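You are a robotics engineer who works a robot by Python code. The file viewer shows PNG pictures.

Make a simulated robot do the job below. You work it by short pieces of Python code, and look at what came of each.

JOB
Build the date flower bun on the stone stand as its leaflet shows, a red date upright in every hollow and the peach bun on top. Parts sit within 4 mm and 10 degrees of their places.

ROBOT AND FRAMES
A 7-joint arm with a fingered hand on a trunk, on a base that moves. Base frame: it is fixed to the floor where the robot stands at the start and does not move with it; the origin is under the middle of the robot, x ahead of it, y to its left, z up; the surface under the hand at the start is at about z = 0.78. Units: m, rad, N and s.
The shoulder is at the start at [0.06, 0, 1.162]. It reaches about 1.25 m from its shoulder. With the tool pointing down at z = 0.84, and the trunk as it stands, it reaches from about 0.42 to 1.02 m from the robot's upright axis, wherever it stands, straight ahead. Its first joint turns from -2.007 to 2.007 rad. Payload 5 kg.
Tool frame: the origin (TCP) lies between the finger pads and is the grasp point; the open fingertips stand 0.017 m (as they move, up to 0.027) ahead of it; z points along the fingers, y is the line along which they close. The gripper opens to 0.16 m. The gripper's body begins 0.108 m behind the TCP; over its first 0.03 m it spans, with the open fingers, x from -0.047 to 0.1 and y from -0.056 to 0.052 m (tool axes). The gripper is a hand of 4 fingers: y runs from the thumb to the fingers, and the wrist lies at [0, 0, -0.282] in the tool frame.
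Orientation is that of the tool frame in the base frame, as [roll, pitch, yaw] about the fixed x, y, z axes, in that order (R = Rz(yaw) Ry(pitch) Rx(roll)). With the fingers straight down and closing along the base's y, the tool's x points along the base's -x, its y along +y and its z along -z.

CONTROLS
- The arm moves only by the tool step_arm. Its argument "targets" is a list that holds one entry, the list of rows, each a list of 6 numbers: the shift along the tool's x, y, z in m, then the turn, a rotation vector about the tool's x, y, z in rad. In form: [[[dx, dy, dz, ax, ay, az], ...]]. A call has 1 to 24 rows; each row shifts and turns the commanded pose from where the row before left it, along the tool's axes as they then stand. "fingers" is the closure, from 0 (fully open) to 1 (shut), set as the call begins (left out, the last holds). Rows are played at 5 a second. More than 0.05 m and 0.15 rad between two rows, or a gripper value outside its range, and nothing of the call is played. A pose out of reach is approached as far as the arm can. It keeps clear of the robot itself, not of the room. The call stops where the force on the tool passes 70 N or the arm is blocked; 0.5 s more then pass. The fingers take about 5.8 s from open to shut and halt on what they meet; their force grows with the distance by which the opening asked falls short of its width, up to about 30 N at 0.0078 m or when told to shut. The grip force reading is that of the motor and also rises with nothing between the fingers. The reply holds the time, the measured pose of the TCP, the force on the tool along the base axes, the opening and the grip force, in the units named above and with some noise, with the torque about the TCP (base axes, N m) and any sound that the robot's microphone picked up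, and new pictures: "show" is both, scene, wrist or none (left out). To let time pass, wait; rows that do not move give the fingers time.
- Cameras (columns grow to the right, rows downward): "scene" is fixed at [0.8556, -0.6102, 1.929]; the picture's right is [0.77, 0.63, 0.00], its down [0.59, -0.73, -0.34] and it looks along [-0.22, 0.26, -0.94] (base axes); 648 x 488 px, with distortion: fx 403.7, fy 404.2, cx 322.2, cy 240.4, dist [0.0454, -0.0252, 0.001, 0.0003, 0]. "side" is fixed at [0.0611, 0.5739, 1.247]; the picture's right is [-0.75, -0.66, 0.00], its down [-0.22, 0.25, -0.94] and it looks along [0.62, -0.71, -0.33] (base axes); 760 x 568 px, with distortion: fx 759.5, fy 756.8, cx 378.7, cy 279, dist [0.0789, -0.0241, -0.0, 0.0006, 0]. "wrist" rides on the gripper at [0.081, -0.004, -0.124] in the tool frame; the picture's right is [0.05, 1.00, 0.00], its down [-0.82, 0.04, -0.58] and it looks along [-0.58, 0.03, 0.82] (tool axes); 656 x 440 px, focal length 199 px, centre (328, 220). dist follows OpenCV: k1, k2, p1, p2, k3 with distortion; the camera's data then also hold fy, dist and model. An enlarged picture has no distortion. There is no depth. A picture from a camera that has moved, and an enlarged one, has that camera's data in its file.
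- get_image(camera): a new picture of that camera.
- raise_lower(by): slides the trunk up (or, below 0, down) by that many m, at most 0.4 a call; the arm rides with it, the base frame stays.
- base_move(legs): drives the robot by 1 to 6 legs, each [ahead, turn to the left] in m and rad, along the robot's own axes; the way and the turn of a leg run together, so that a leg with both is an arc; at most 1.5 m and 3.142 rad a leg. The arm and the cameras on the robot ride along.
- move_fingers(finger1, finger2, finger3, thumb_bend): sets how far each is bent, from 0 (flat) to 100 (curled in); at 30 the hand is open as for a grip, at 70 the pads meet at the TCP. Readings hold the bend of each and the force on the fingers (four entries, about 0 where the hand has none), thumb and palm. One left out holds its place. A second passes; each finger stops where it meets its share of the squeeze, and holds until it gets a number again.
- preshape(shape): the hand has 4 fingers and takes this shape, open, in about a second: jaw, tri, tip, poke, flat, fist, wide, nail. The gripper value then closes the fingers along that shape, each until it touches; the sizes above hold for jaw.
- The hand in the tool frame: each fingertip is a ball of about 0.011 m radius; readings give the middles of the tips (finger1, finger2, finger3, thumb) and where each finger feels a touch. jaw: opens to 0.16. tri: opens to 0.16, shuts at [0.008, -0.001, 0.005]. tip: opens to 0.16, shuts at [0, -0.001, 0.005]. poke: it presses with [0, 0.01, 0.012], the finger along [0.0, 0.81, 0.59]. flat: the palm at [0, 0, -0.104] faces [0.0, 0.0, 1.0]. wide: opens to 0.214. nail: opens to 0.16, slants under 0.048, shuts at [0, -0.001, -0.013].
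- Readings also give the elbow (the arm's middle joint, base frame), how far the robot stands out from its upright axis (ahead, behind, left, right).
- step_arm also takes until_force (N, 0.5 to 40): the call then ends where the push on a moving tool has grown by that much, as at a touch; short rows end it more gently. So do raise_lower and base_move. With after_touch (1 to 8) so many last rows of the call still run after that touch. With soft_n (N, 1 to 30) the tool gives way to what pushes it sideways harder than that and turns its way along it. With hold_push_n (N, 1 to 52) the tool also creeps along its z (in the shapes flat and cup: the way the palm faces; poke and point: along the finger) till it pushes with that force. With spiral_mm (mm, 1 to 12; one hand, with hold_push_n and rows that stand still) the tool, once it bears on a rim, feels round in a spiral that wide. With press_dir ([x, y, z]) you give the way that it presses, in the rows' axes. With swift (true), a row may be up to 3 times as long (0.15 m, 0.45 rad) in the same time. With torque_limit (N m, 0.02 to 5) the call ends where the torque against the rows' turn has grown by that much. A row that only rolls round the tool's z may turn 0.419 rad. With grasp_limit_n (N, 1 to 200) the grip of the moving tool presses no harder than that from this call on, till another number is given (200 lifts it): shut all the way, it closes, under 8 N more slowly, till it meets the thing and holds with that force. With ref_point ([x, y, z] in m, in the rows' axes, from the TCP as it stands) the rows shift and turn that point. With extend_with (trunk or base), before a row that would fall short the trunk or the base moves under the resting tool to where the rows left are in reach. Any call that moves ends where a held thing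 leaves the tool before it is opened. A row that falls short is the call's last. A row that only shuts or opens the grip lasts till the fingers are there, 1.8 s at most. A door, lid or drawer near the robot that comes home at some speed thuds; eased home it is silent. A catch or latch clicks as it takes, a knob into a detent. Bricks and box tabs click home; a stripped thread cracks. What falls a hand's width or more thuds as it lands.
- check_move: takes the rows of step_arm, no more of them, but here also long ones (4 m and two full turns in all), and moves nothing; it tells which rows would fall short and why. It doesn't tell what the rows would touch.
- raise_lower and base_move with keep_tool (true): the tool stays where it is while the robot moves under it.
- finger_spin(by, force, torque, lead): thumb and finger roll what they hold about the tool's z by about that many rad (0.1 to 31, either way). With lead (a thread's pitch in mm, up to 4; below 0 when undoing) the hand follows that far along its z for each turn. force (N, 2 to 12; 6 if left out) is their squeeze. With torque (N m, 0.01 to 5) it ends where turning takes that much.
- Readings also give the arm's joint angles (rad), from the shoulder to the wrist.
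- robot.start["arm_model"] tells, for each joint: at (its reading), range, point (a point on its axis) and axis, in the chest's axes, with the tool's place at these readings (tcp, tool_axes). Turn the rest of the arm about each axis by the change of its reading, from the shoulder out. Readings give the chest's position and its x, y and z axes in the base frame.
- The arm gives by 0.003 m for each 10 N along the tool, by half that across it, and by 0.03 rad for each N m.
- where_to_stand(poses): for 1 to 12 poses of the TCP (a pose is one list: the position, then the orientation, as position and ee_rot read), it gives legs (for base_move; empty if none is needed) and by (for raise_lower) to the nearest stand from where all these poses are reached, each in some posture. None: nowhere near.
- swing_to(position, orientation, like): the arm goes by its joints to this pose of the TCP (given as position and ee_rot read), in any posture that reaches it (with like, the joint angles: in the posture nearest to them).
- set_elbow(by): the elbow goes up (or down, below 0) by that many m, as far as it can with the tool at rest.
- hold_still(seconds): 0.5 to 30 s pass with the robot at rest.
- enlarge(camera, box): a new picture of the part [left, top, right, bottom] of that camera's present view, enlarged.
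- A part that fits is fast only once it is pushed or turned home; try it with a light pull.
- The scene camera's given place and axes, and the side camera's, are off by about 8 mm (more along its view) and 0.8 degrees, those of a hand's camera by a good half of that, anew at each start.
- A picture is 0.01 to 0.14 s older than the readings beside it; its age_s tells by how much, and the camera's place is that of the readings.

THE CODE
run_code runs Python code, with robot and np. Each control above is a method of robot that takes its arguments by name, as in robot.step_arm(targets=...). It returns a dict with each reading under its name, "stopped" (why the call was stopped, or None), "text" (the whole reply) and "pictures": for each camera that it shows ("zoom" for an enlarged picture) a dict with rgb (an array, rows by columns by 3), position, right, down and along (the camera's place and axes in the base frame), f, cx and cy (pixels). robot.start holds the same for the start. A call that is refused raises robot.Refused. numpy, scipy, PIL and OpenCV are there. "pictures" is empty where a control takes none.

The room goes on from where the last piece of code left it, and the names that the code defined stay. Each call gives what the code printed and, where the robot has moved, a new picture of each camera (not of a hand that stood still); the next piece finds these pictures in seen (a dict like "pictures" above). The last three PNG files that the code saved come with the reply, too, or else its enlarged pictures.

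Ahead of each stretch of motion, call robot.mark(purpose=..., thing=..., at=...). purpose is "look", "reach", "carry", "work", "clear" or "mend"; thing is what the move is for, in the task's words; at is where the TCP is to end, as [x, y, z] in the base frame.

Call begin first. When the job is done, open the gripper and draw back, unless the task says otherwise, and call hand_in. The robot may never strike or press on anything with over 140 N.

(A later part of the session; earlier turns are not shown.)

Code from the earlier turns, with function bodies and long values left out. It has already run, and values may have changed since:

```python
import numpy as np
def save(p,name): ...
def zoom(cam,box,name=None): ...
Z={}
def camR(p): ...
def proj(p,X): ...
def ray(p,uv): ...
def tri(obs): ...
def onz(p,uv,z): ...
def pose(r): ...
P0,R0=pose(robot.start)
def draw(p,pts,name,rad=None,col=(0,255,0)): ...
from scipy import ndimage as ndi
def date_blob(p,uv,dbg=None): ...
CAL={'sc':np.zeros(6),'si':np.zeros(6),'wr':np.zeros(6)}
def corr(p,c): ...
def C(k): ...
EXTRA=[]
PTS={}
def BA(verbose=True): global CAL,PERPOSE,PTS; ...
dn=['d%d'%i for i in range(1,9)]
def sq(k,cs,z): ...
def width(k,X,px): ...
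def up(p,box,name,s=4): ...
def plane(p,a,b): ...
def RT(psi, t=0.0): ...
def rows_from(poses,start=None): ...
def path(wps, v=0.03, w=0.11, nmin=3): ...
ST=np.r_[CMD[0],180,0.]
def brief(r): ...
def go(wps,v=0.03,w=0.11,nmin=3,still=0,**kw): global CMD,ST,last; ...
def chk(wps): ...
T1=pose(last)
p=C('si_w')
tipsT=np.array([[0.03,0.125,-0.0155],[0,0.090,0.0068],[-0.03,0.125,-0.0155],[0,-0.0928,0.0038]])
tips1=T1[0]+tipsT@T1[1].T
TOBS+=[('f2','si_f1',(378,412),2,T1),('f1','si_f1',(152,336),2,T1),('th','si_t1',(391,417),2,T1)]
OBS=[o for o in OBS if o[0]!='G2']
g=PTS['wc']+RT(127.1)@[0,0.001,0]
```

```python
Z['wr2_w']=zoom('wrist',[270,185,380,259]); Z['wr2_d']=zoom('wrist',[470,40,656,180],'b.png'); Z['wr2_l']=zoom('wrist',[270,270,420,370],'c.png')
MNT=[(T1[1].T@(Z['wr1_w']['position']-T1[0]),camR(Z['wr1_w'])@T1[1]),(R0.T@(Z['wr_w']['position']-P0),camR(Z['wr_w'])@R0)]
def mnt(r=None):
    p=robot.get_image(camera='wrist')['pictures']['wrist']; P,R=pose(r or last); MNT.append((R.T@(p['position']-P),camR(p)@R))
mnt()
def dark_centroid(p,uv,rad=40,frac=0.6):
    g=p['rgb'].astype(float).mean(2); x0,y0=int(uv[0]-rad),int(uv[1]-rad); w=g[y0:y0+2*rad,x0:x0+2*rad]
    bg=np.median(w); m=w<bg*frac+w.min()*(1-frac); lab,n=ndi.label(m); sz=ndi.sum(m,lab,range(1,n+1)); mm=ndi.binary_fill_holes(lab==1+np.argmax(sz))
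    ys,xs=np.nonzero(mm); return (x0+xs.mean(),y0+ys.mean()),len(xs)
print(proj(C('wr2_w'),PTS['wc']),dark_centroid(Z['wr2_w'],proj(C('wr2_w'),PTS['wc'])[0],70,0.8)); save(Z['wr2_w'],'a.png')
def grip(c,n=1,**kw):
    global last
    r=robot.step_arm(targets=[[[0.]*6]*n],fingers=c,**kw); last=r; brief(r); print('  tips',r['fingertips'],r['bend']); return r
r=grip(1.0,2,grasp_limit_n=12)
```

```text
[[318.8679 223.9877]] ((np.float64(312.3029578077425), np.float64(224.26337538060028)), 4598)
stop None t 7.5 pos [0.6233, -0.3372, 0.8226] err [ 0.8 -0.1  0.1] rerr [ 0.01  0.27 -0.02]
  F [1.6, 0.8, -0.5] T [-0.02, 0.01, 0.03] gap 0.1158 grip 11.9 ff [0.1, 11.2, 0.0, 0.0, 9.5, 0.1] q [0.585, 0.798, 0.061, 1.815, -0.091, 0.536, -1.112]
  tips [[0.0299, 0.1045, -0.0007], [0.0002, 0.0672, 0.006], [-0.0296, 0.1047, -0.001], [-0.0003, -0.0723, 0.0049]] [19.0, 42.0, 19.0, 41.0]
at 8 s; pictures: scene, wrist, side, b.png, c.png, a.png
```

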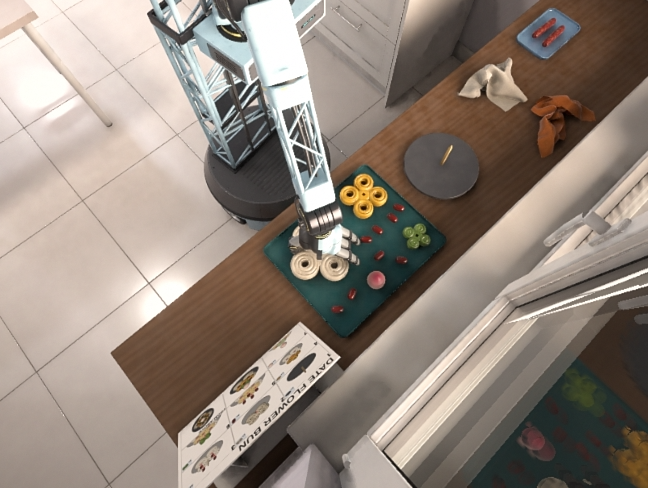

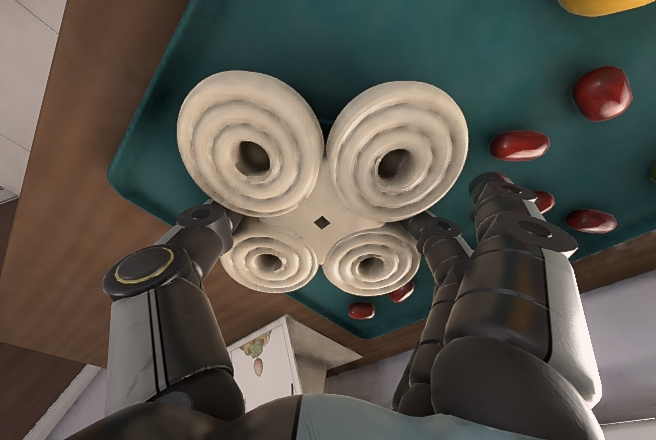

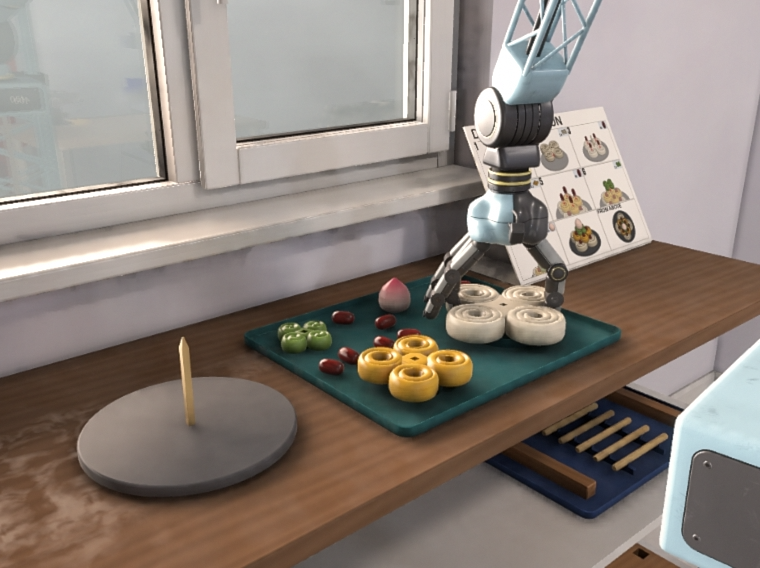

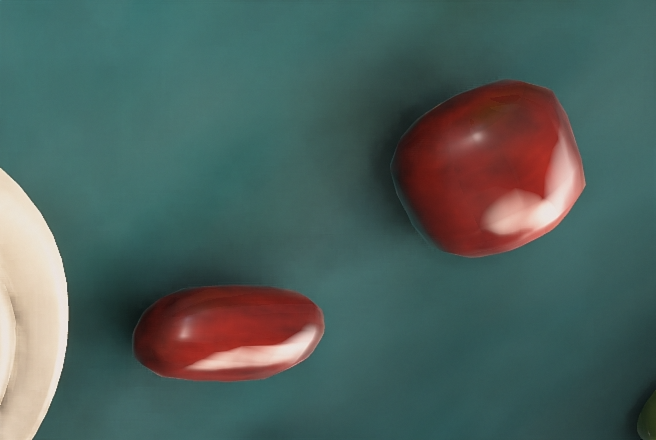

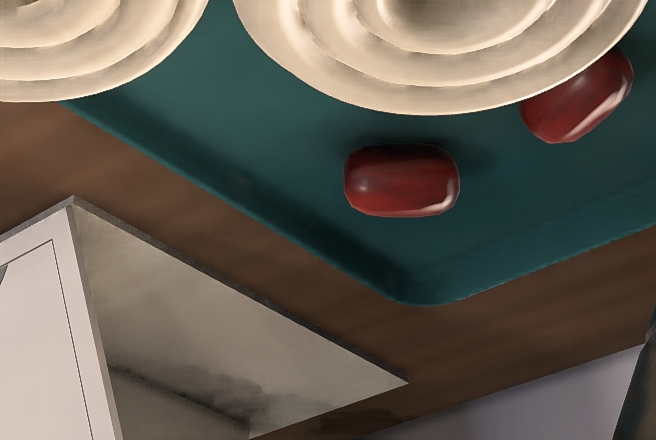

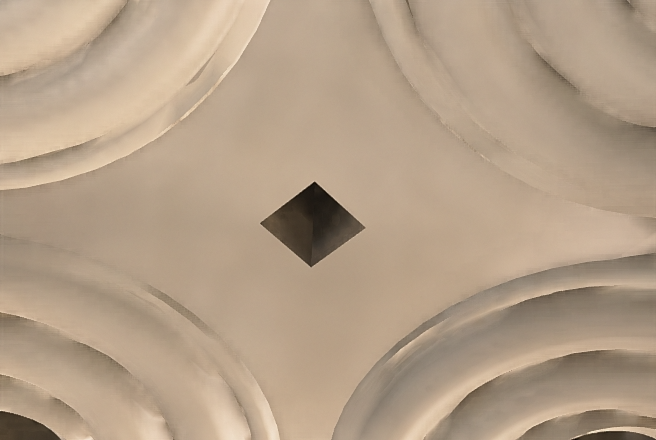

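```python
mnt()
OBS+=[('wc','wr2_w',(312.6,224.8),1),('d4','wr2_d',(229,333.5),2),('d3','wr2_d',(486,169),3),('d8','wr2_l',(402,181),1.2)]
BA(False); print(CAL,PTS['tip'],PTS['wc'])
hT=pose(last)[1].T@(PTS['wc']-pose(last)[0]); print('hole in tool',hT)
t=PTS['tip']-RT(124.5)@[hT[0],hT[1],0]
robot.mark(purpose='carry',thing='white flower layer',at=[float(t[0]),float(t[1]),0.82])
r=go([(ST[0],ST[1]+0.002,0.87,127.1,0),(0.64,-0.26,0.945,126.5,0),(t[0]-0.008,t[1]-0.035,0.962,124.6,0),(t[0],t[1],0.942,124.5,0)],v=0.033,still=2)
print(r['fingertips'],r['text'][-400:]); mnt()
```

```text
{'sc': array([-0.0003, -0.0018, -0.0158, -0.01  , -0.0022, -0.0053]), 'si': array([-0.    ,  0.0008,  0.0034, -0.0091, -0.0051,  0.0002]), 'wr': array([ 0.0031, -0.004 ,  0.0038,  0.0047,  0.0004,  0.0033])} [0.7295 0.142  0.905 ] [ 0.6214 -0.3376  0.8292]
hole in tool [ 0.0008 -0.0018 -0.0066]
stop None t 11.9 pos [0.7299, 0.1415, 0.9417] err [-1.5 -0.8 -0.3] rerr [ 0.05 -0.28  0.12]
  F [-0.4, -0.8, -4.7] T [0.02, -0.02, -0.01] gap 0.1228 grip 12.2 ff [0.0, 9.8, 0.1, 0.0, 11.3, 0.0] q [-0.134, 0.656, 0.099, 1.74, -0.089, 0.745, -0.325]
[[0.0304, 0.095, 0.0049], [0.0, 0.0662, 0.008], [-0.0292, 0.0946, 0.0036], [0.0008, -0.0733, 0.0048]] int angles: [-0.134, 0.656, 0.099, 1.74, -0.089, 0.745, -0.325]
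elbow: [0.3935, 0.0476, 1.5306]
joints allow a turn about the tool's z of: [4.189, -3.491]
trunk travel left (down, up): [-0.517, 0.473]
robot x, y, heading: [-0.001, -0.002, 0.002]
stands out: [0.842, 0.31, 0.35, 0.35]
chest position: [0.0003, -0.0, 1.1612]
chest axes: [[1.0, 0.0, -0.0002], [0.0, 1.0, -0.0001], [0.0002, 0.0001, 1.0]]
at 12 s; pictures: scene, wrist, side
```

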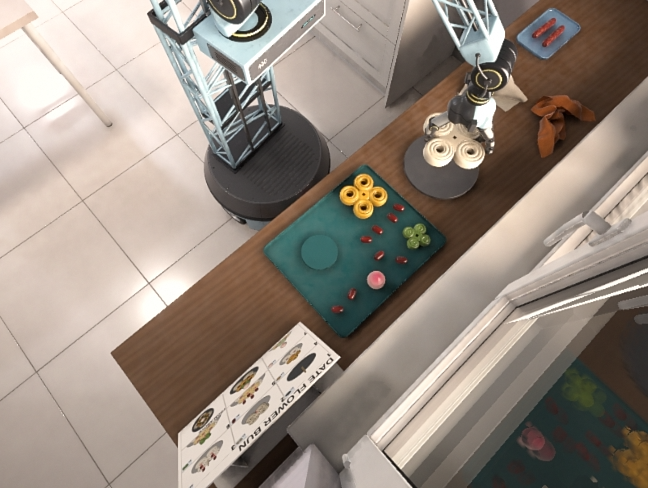

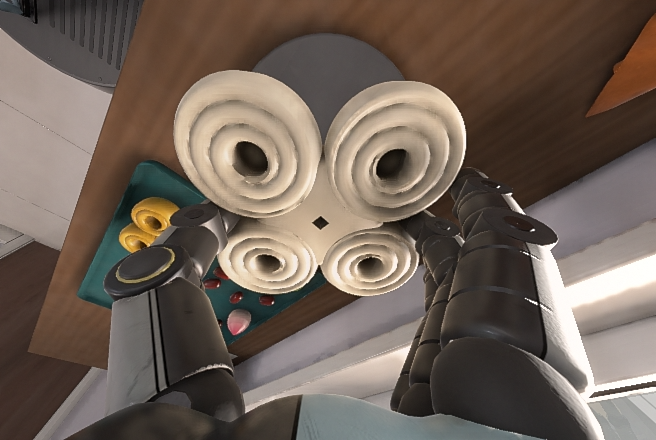

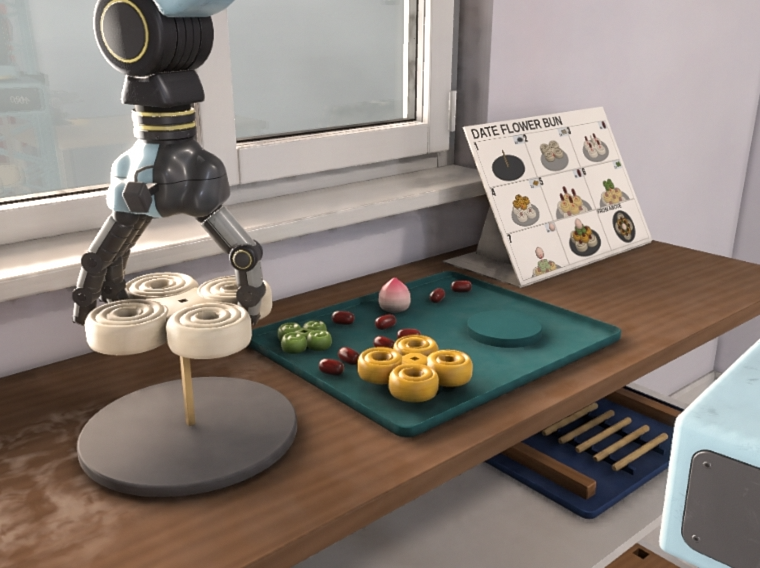

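```python
T3=pose(last); print(last['bend'])
Z['sc3']=zoom('scene',[405,100,505,175],'a.png'); Z['si3']=zoom('side',[80,240,280,390],'b.png'); Z['wr3']=zoom('wrist',[270,185,380,259]); Z['wr3_t']=zoom('wrist',[100,190,310,345],'c.png')
Z['si3h']=zoom('side',[150,275,216,325])
h=T3[0]+T3[1]@hT
ob=[]
for k,rad in [('sc3',22),('si3h',70),('wr3',70)]:
    u=proj(C(k),h)[0]; c,n=dark_centroid(Z[k],u,rad,0.7); print(k,u,c,n); ob.append((C(k),c))
print(h,tri(ob),tri(ob[:2]),PTS['tip'])
for n in dn+['pt']: print(n,proj(C('wr3_t'),PTS[n]))
```

```text
[27.0, 42.0, 27.0, 37.0]
sc3 [328.9856 240.0705] (np.float64(323.79470198675494), np.float64(243.43708609271522)) 302
si3h [352.444  290.4208] (np.float64(376.8597437626433), np.float64(290.68813216453134)) 2966
wr3 [318.3765 229.8194] (np.float64(301.0054776511832), np.float64(224.97458369851006)) 4564
[0.7279 0.1412 0.9483] (array([0.7268, 0.1394, 0.9474]), [np.float64(0.36), np.float64(0.61), np.float64(0.64)]) (array([0.7271, 0.1389, 0.9477]), [np.float64(0.16), np.float64(0.16)]) [0.7295 0.142  0.905 ]
d1 [[447.4024 156.1546]]
d2 [[429.5927 196.127 ]]
d3 [[378.2818 238.3195]]
d4 [[346.437  268.2083]]
d5 [[415.5509 307.8391]]
d6 [[502.6227 315.8647]]
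d7 [[363.2145 386.0086]]
d8 [[335.3407 411.2462]]
pt [[409.9672 413.6842]]
at 12 s; pictures: a.png, b.png, c.png
```

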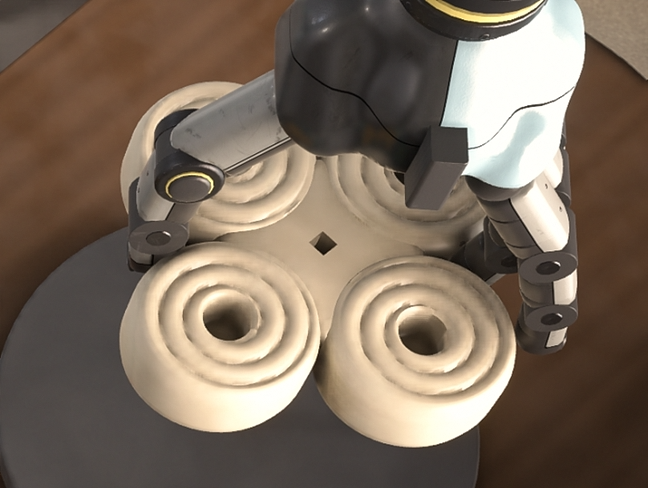

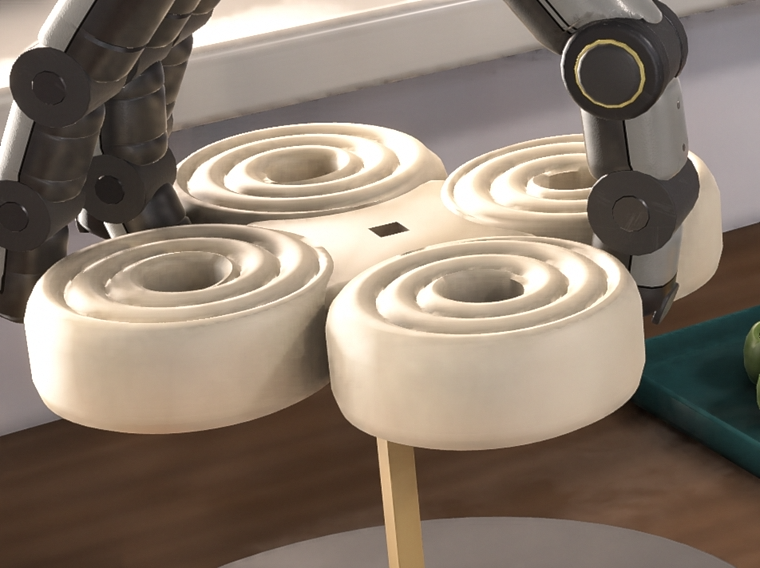

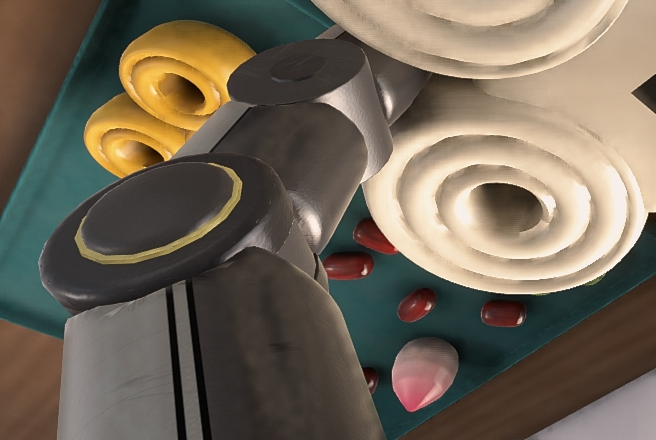

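```python
OBS+=[('h3','sc3',ob[0][1],0.7),('h3','si3h',ob[1][1],1.5),('h3','wr3',ob[2][1],1),('d5','wr3_t',(416.5,305),1),('d6','wr3_t',(503.5,313),1),('pt','wr3_t',(411,411),1.5)]
BA()
H=[]
for a,b in [((420,327),(302,163)),((230,315),(570,178))]:
    X,e=tri([(C('sc3'),a),(C('si3'),b)]); v=X-PTS['h3']; print(v,e,np.degrees(np.arctan2(v[1],v[0])))
Z['wr3w']=zoom('wrist',[160,60,480,300],'a.png')
print(np.mean([m[0] for m in MNT],0),np.std([m[0] for m in MNT],0))
```

```text
cost 35.88426982703007 n 238 120
sc [ 0.001  -0.002  -0.018  -0.0102 -0.0031 -0.007 ] [0.0033 0.003  0.0021 0.0025 0.0028 0.0015]
si [ 0.0013  0.0017  0.0018 -0.0083 -0.0068 -0.0001] [0.0019 0.002  0.0022 0.0018 0.0018 0.0019]
wr [ 0.0035 -0.004   0.0033  0.0036  0.0002  0.0016] [0.0007 0.0008 0.0011 0.0015 0.0015 0.0014]
G1 [ 0.6709 -0.8031  0.79  ] [1.3419 1.8366 1.7501]
G3 [ 0.7768 -0.683   0.9423] [1.3291 1.4387 1.4866]
Lbl [ 0.7044 -0.5269  0.787 ] [1.038  1.1966 1.3395]
Lbr [ 0.6481 -0.9406  0.7871] [1.2929 1.8689 1.3574]
d1 [ 0.7127 -0.0667  0.7963] [0.7698 0.9998 1.0492]
d2 [ 0.7183 -0.1067  0.7964] [0.7691 0.9839 1.076 ]
d3 [ 0.7068 -0.1678  0.7963] [0.7327 0.9122 1.0701]
d4 [ 0.7004 -0.2137  0.7965] [0.7146 0.8752 1.0686]
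d5 [ 0.7602 -0.2301  0.7965] [0.7198 0.9008 1.0539]
d6 [ 0.8196 -0.1991  0.7964] [0.7631 0.9556 1.0735]
d7 [ 0.7699 -0.3719  0.7964] [0.7473 0.8598 1.0545]
d8 [ 0.7654 -0.4333  0.7966] [0.7797 0.8667 1.0622]
foot [0.729  0.143  0.7971] [0.9367 1.1605 1.2044]
gc [ 0.811  -0.11    0.8053] [0.736  0.9714 1.0926]
h3 [0.7267 0.14   0.9477] [0.8391 1.054  1.1251]
pt [ 0.8002 -0.2971  0.8395] [0.8559 1.0064 1.1427]
tip [0.729  0.143  0.9049] [0.9218 1.1209 1.1361]
w1 [ 0.5636 -0.3291  0.8308] [0.8718 1.0431 1.1276]
w2 [ 0.6295 -0.2785  0.8308] [0.9137 1.0433 1.1276]
w3 [ 0.6801 -0.3456  0.8307] [0.9779 1.0928 1.1345]
w4 [ 0.6141 -0.3965  0.8308] [0.9339 1.0973 1.134 ]
wc [ 0.6217 -0.3375  0.8291] [0.6665 0.8255 0.9748]
yc [ 0.6083 -0.1126  0.8252] [0.7236 0.9089 0.9768]
f1 [ 0.03    0.1241 -0.0153] [1.4517 0.6538 0.9502]
f2 [-0.0001  0.0893  0.0063] [1.4487 0.6511 0.9524]
th [-0.0001 -0.0924  0.0036] [1.4339 0.6947 0.9652]
  big ('pt', 'sc_d2', (491, 141)) [-2.141  -0.3793]
[ 0.0565 -0.0104  0.0034] [np.float64(1.0), np.float64(1.0)] -10.47210558915552
[-0.0107 -0.0576  0.0021] [np.float64(0.56), np.float64(0.56)] -100.52785809679506
[ 0.081  -0.0053 -0.1246] [0.0003 0.0003 0.0008]
at 12 s; pictures: a.png
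```

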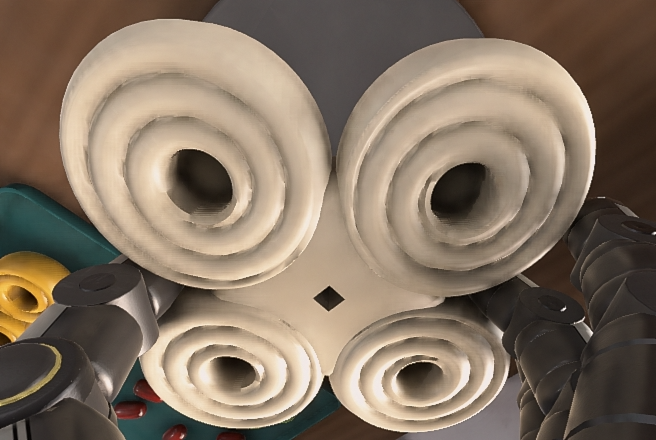

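```python
d=PTS['tip']-PTS['h3']; x,y=ST[0]+d[0],ST[1]+d[1]
r=go([(x,y,0.932,124.5,0),(x,y,0.885,124.5,0)],v=0.006,until_force=6); mnt()
Z['wr4']=zoom('wrist',[270,185,380,259],'a.png'); Z['si4']=zoom('side',[80,270,280,420],'b.png')
```

```text
stop None t 14.9 pos [0.7329, 0.1445, 0.8852] err [-0.8 -0.8  0.2] rerr [-0.24  0.15  0.  ]
  F [-1.7, 0.6, -3.2] T [0.02, 0.02, 0.02] gap 0.1228 grip 11.5 ff [0.0, 10.0, 0.1, 0.0, 12.4, 0.0] q [-0.148, 0.744, 0.089, 1.73, -0.099, 0.675, -0.311]
at 15 s; pictures: scene, wrist, side, a.png, b.png
```

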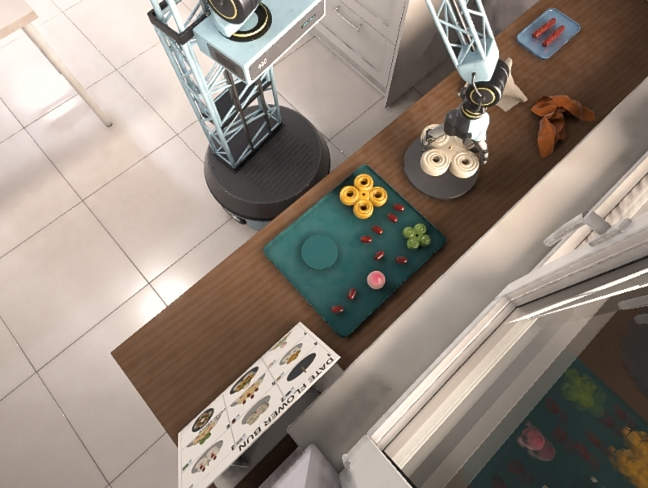

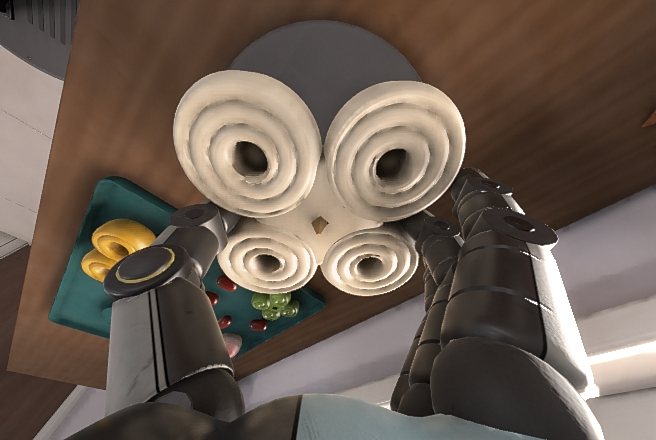

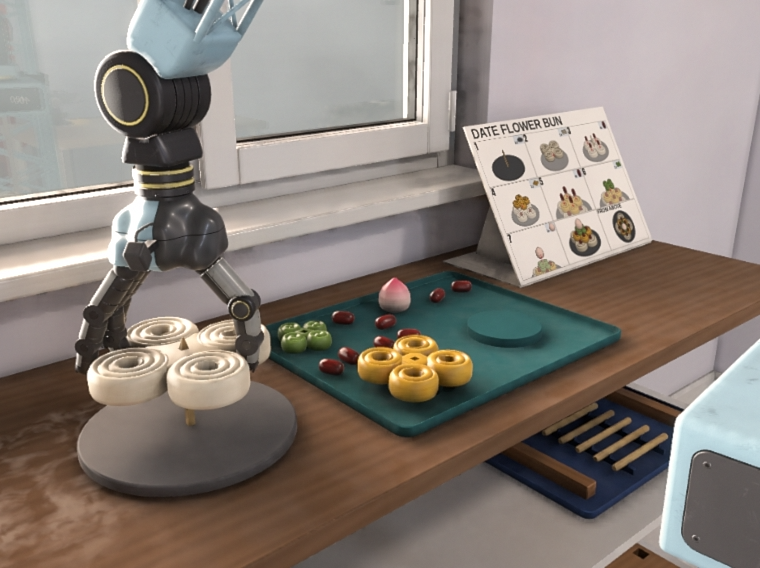

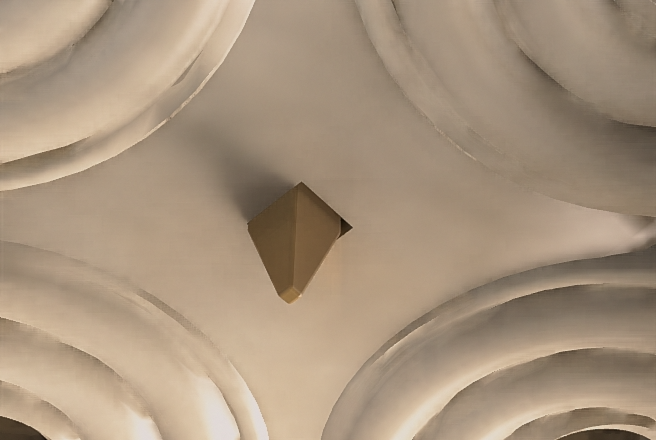

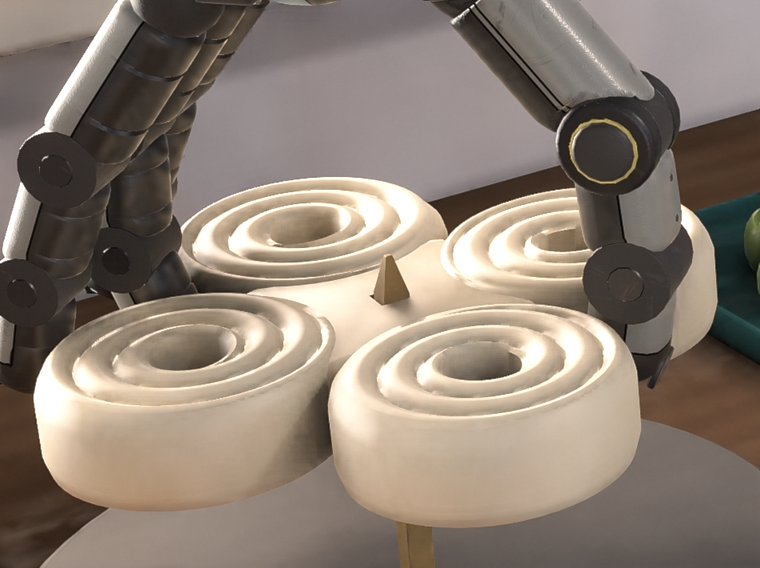

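```python
OBS+=[('tip','wr4',(290.5,295),1.2)]
r=go([(ST[0]-0.0008,ST[1],0.817,124.5,0)],v=0.006,until_force=9); mnt()
Z['si5']=zoom('side',[70,320,310,500],'a.png'); Z['wr5']=zoom('wrist',[240,200,400,400],'b.png'); print(proj(C('wr5'),PTS['tip']))
```

```text
stop None t 18.3 pos [0.7325, 0.1444, 0.8207] err [-0.4 -0.9  3.7] rerr [-0.18  0.06  0.  ]
  F [-1.0, -0.5, 2.1] T [0.01, -0.02, 0.0] gap 0.1228 grip 12.0 ff [0.1, 11.0, 0.0, 0.1, 12.5, 0.0] q [-0.154, 0.841, 0.079, 1.724, -0.11, 0.583, -0.304]
[[307.8409 321.628 ]]
at 18 s; pictures: scene, wrist, side, a.png, b.png
```

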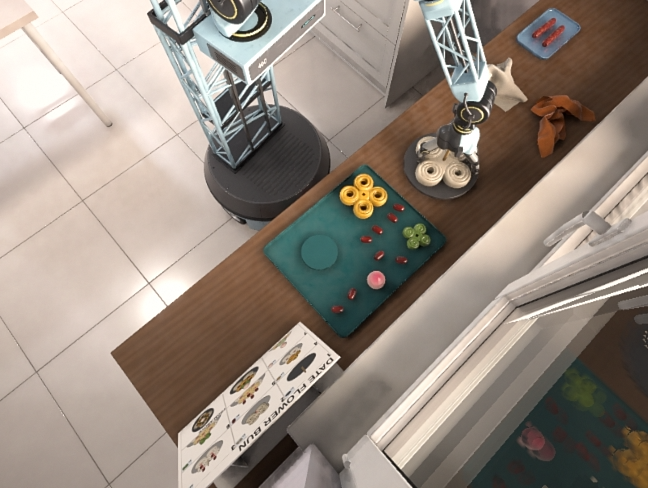

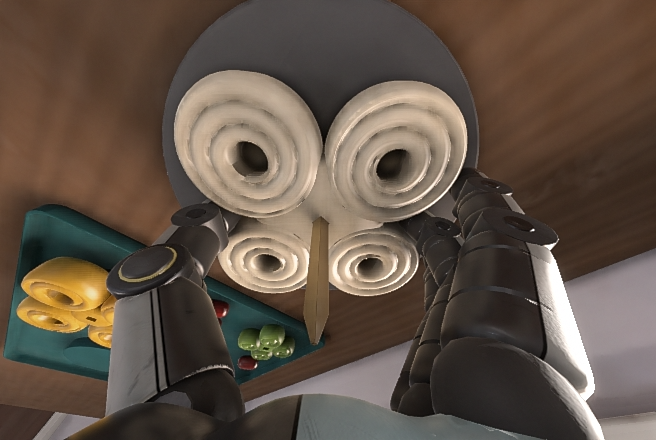

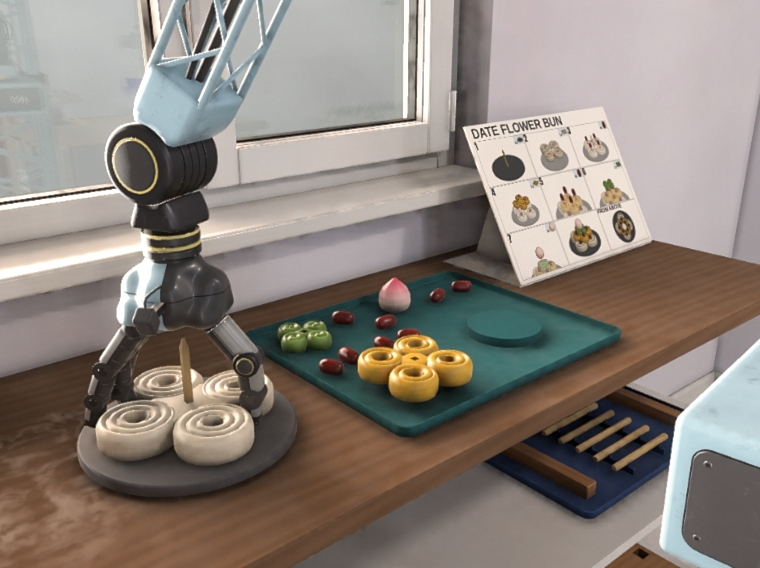

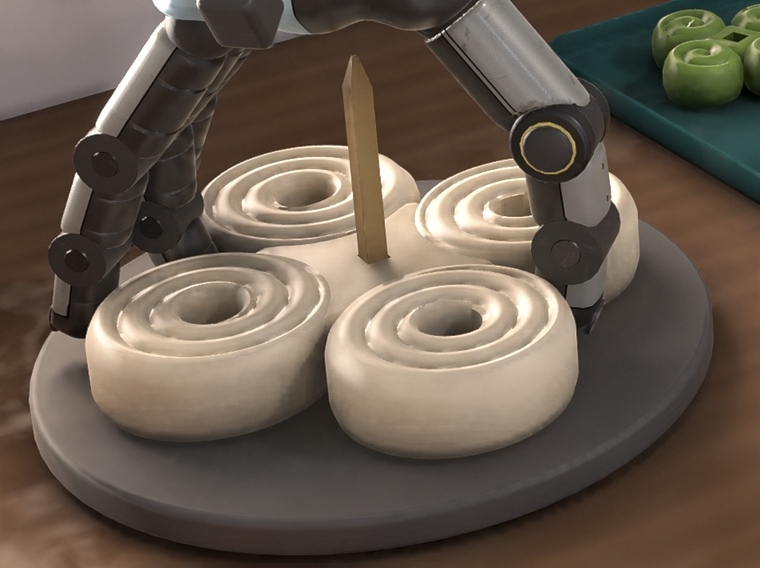

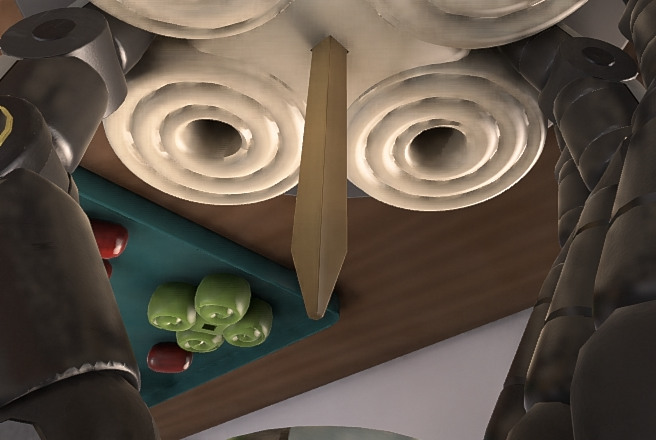

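```python
OBS+=[('tip','wr5',(316,316),1),('gc','wr5',(209.5,327),1),('d6','wr5',(170,357),1.5)]
robot.mark(purpose='clear',thing='white flower layer',at=[0.733,0.145,0.94])
r=grip(0.05,1)
r=go([(ST[0],ST[1],0.94,124.5,0)],v=0.025); mnt(); print(r['fingertips'],r['bend'])
Z['wr6']=zoom('wrist',[240,50,420,230],'a.png'); Z['si6']=zoom('side',[85,330,285,480],'b.png'); Z['sc6']=zoom('scene',[400,125,490,195],'c.png')
BA()
print(proj(C('wr6'),PTS['tip']))
```

```text
stop None t 20.4 pos [0.7325, 0.1444, 0.8208] err [-0.4 -0.9  3.8] rerr [-0.24  0.15  0.  ]
  F [-0.1, -0.5, -0.6] T [0.02, 0.0, 0.01] gap 0.1537 grip 0.1 ff [0.0, 0.0, 0.0, 0.2, 0.1, 0.0] q [-0.154, 0.841, 0.079, 1.724, -0.11, 0.583, -0.304]
  tips [[0.0309, 0.1206, -0.0109], [0.0002, 0.0874, 0.0058], [-0.0293, 0.1227, -0.0127], [-0.0007, -0.0897, 0.0031]] [4.0, 32.0, 2.0, 31.0]
stop None t 22.4 pos [0.7316, 0.1425, 0.9403] err [-1.3 -2.8  0.3] rerr [-0.07 -0.    0.23]
  F [0.2, 0.7, 0.0] T [0.0, 0.02, 0.02] gap 0.1528 grip 0.0 ff [0.1, 0.1, 0.1, 0.0, 0.0, 0.1] q [-0.138, 0.665, 0.101, 1.726, -0.094, 0.756, -0.318]
[[0.0296, 0.1248, -0.0146], [0.0002, 0.0874, 0.0058], [-0.0299, 0.1221, -0.0123], [0.0004, -0.09, 0.0055]] [1.0, 32.0, 3.0, 32.0]
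cost 45.5760041590016 n 258 132
sc [ 0.0003 -0.0027 -0.0192 -0.0112 -0.0024 -0.0051] [0.0032 0.003  0.0019 0.0025 0.0027 0.0013]
si [-0.0007  0.0027  0.001  -0.0074 -0.0052  0.0007] [0.0018 0.0019 0.0019 0.0018 0.0017 0.0018]
wr [ 0.0036 -0.0037  0.0032  0.0036 -0.0011  0.0029] [0.0007 0.0008 0.0011 0.0014 0.0014 0.0012]
G1 [ 0.6703 -0.804   0.79  ] [1.2904 1.7992 1.7193]
G3 [ 0.7765 -0.6839  0.9425] [1.2776 1.4092 1.4763]
Lbl [ 0.7043 -0.5276  0.787 ] [1.0114 1.1786 1.3128]
Lbr [ 0.6472 -0.9417  0.787 ] [1.2133 1.8081 1.3247]
d1 [ 0.7136 -0.0669  0.796 ] [0.7231 0.9463 1.0405]
d2 [ 0.7191 -0.1069  0.7961] [0.729  0.9334 1.0697]
d3 [ 0.7075 -0.168   0.7961] [0.7032 0.8716 1.0641]
d4 [ 0.701  -0.214   0.7962] [0.6907 0.8404 1.0625]
d5 [ 0.7608 -0.2306  0.7962] [0.686  0.8593 1.0476]
d6 [ 0.8203 -0.1996  0.7961] [0.7089 0.9006 1.0657]
d7 [ 0.7703 -0.3726  0.7962] [0.713  0.8245 1.0486]
d8 [ 0.7656 -0.434   0.7964] [0.7448 0.8314 1.0581]
foot [0.7307 0.1429 0.7963] [0.8109 1.0504 1.1705]
gc [ 0.8119 -0.1104  0.805 ] [0.671  0.9057 1.0778]
h3 [0.7278 0.1401 0.9474] [0.7839 0.9658 1.0822]
pt [ 0.8008 -0.2977  0.8394] [0.8246 0.9745 1.1389]
tip [0.7308 0.1429 0.9042] [0.7824 1.0059 1.0794]
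w1 [ 0.5638 -0.3294  0.8306] [0.87   1.033  1.1231]
w2 [ 0.6299 -0.2788  0.8306] [0.9068 1.0285 1.1234]
w3 [ 0.6804 -0.346   0.8305] [0.9678 1.0775 1.1302]
w4 [ 0.6142 -0.3969  0.8305] [0.9291 1.0858 1.1294]
wc [ 0.622  -0.3379  0.8288] [0.6593 0.8066 0.9695]
yc [ 0.609  -0.1127  0.8248] [0.6958 0.8779 0.9652]
f1 [ 0.03    0.1242 -0.0153] [1.452  0.6331 0.9488]
f2 [-0.0001  0.0894  0.0063] [1.449  0.6339 0.9513]
th [-0.0001 -0.0926  0.0037] [1.4335 0.6942 0.9614]
  big ('pt', 'sc_d2', (491, 141)) [-2.1276 -0.3753]
[[307.2362 356.9981]]
at 22 s; pictures: scene, wrist, side, a.png, b.png, c.png
```

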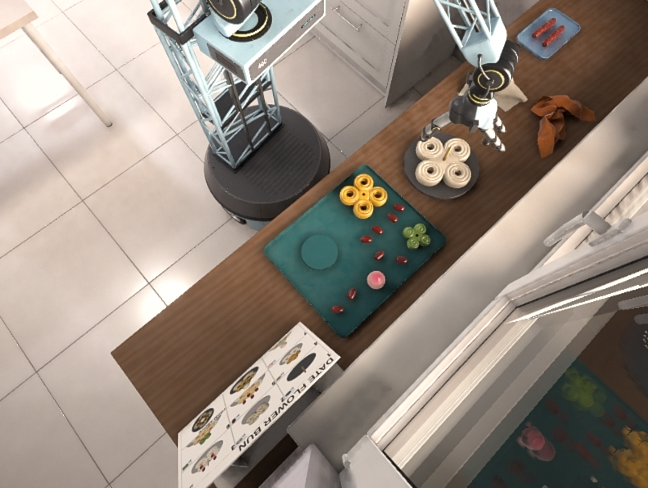

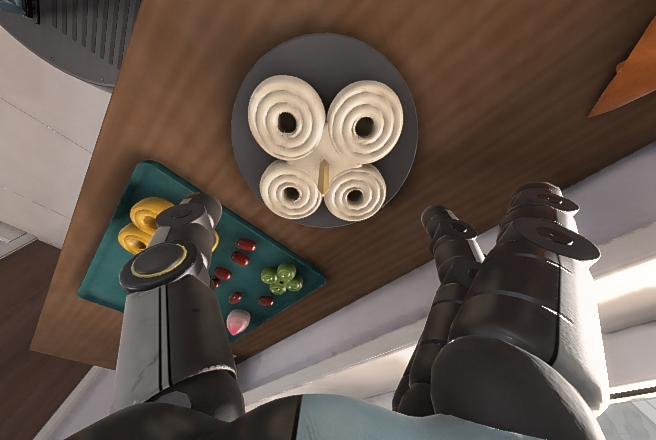

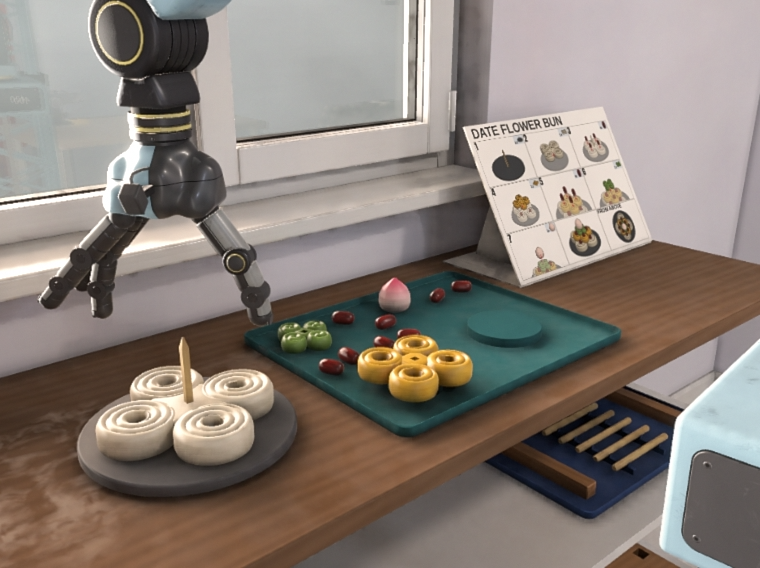

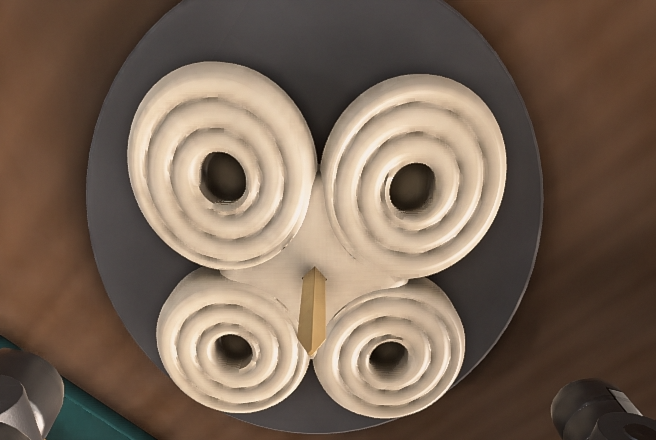

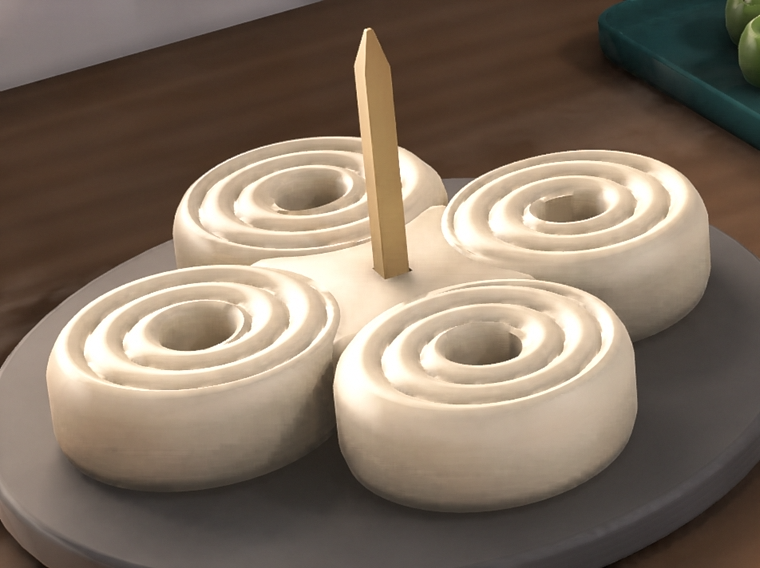

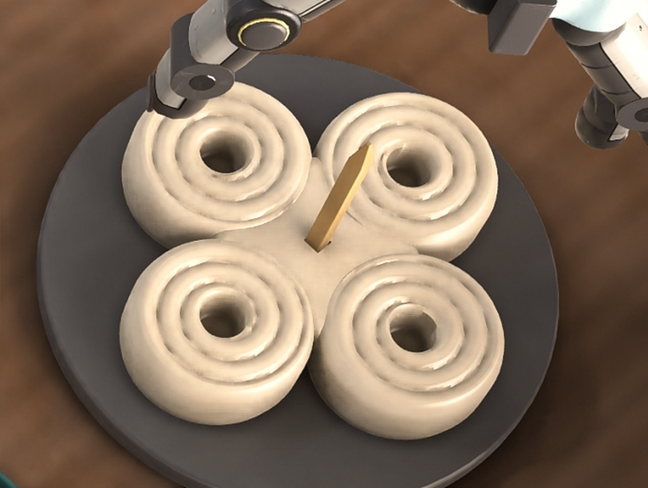

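```python
Z['si_sk2']=zoom('side',[130,330,250,430],'a.png'); Z['sc_stand2']=zoom('scene',[395,125,490,205],'b.png')
print(proj(C('si6'),PTS['tip']),proj(C('sc6'),PTS['tip']))
print(tri([(C('si6'),(367,29)),(C('sc6'),(371,145)),(C('wr6'),(312.5,355))]))
HW={}
for n,a,b,c in [('near',(223,150),(477,343),(224,179)),('left',(410,163),(194,324),(411,189)),('far',(412,326),(310,188),(388,357)),('right',(224,316),(571,201),(235,352))]:
    X,e=tri([(C('sc6'),a),(C('si6'),b),(C('wr6'),c)]); HW[n]=X; print(n,X,e)
c=np.mean(list(HW.values()),0); print(c,[(np.linalg.norm((v-c)[:2]),np.degrees(np.arctan2(*(v-c)[1::-1]))) for v in HW.values()])
Z['wr6h']=zoom('wrist',[265,100,385,150],'c.png')
```

```text
[[367.4798  28.7069]] [[370.071  144.7832]]
(array([0.7314, 0.1436, 0.9038]), [np.float64(0.81), np.float64(0.34), np.float64(1.06)])
near [0.672  0.1552 0.8271] [np.float64(1.76), np.float64(1.14), np.float64(1.77)]
left [0.7407 0.2026 0.8282] [np.float64(0.88), np.float64(0.75), np.float64(0.92)]
far [0.788  0.133  0.8281] [np.float64(1.15), np.float64(1.51), np.float64(1.94)]
right [0.7206 0.0842 0.827 ] [np.float64(1.16), np.float64(2.12), np.float64(2.6)]
[0.7303 0.1438 0.8276] [(np.float64(0.05939979555830341), np.float64(168.91688038655244)), (np.float64(0.05979321350086213), np.float64(79.98652356787012)), (np.float64(0.058657414829374956), np.float64(-10.562505692269722)), (np.float64(0.060344476331815756), np.float64(-99.31585564069555))]
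at 22 s; pictures: a.png, b.png, c.png
```

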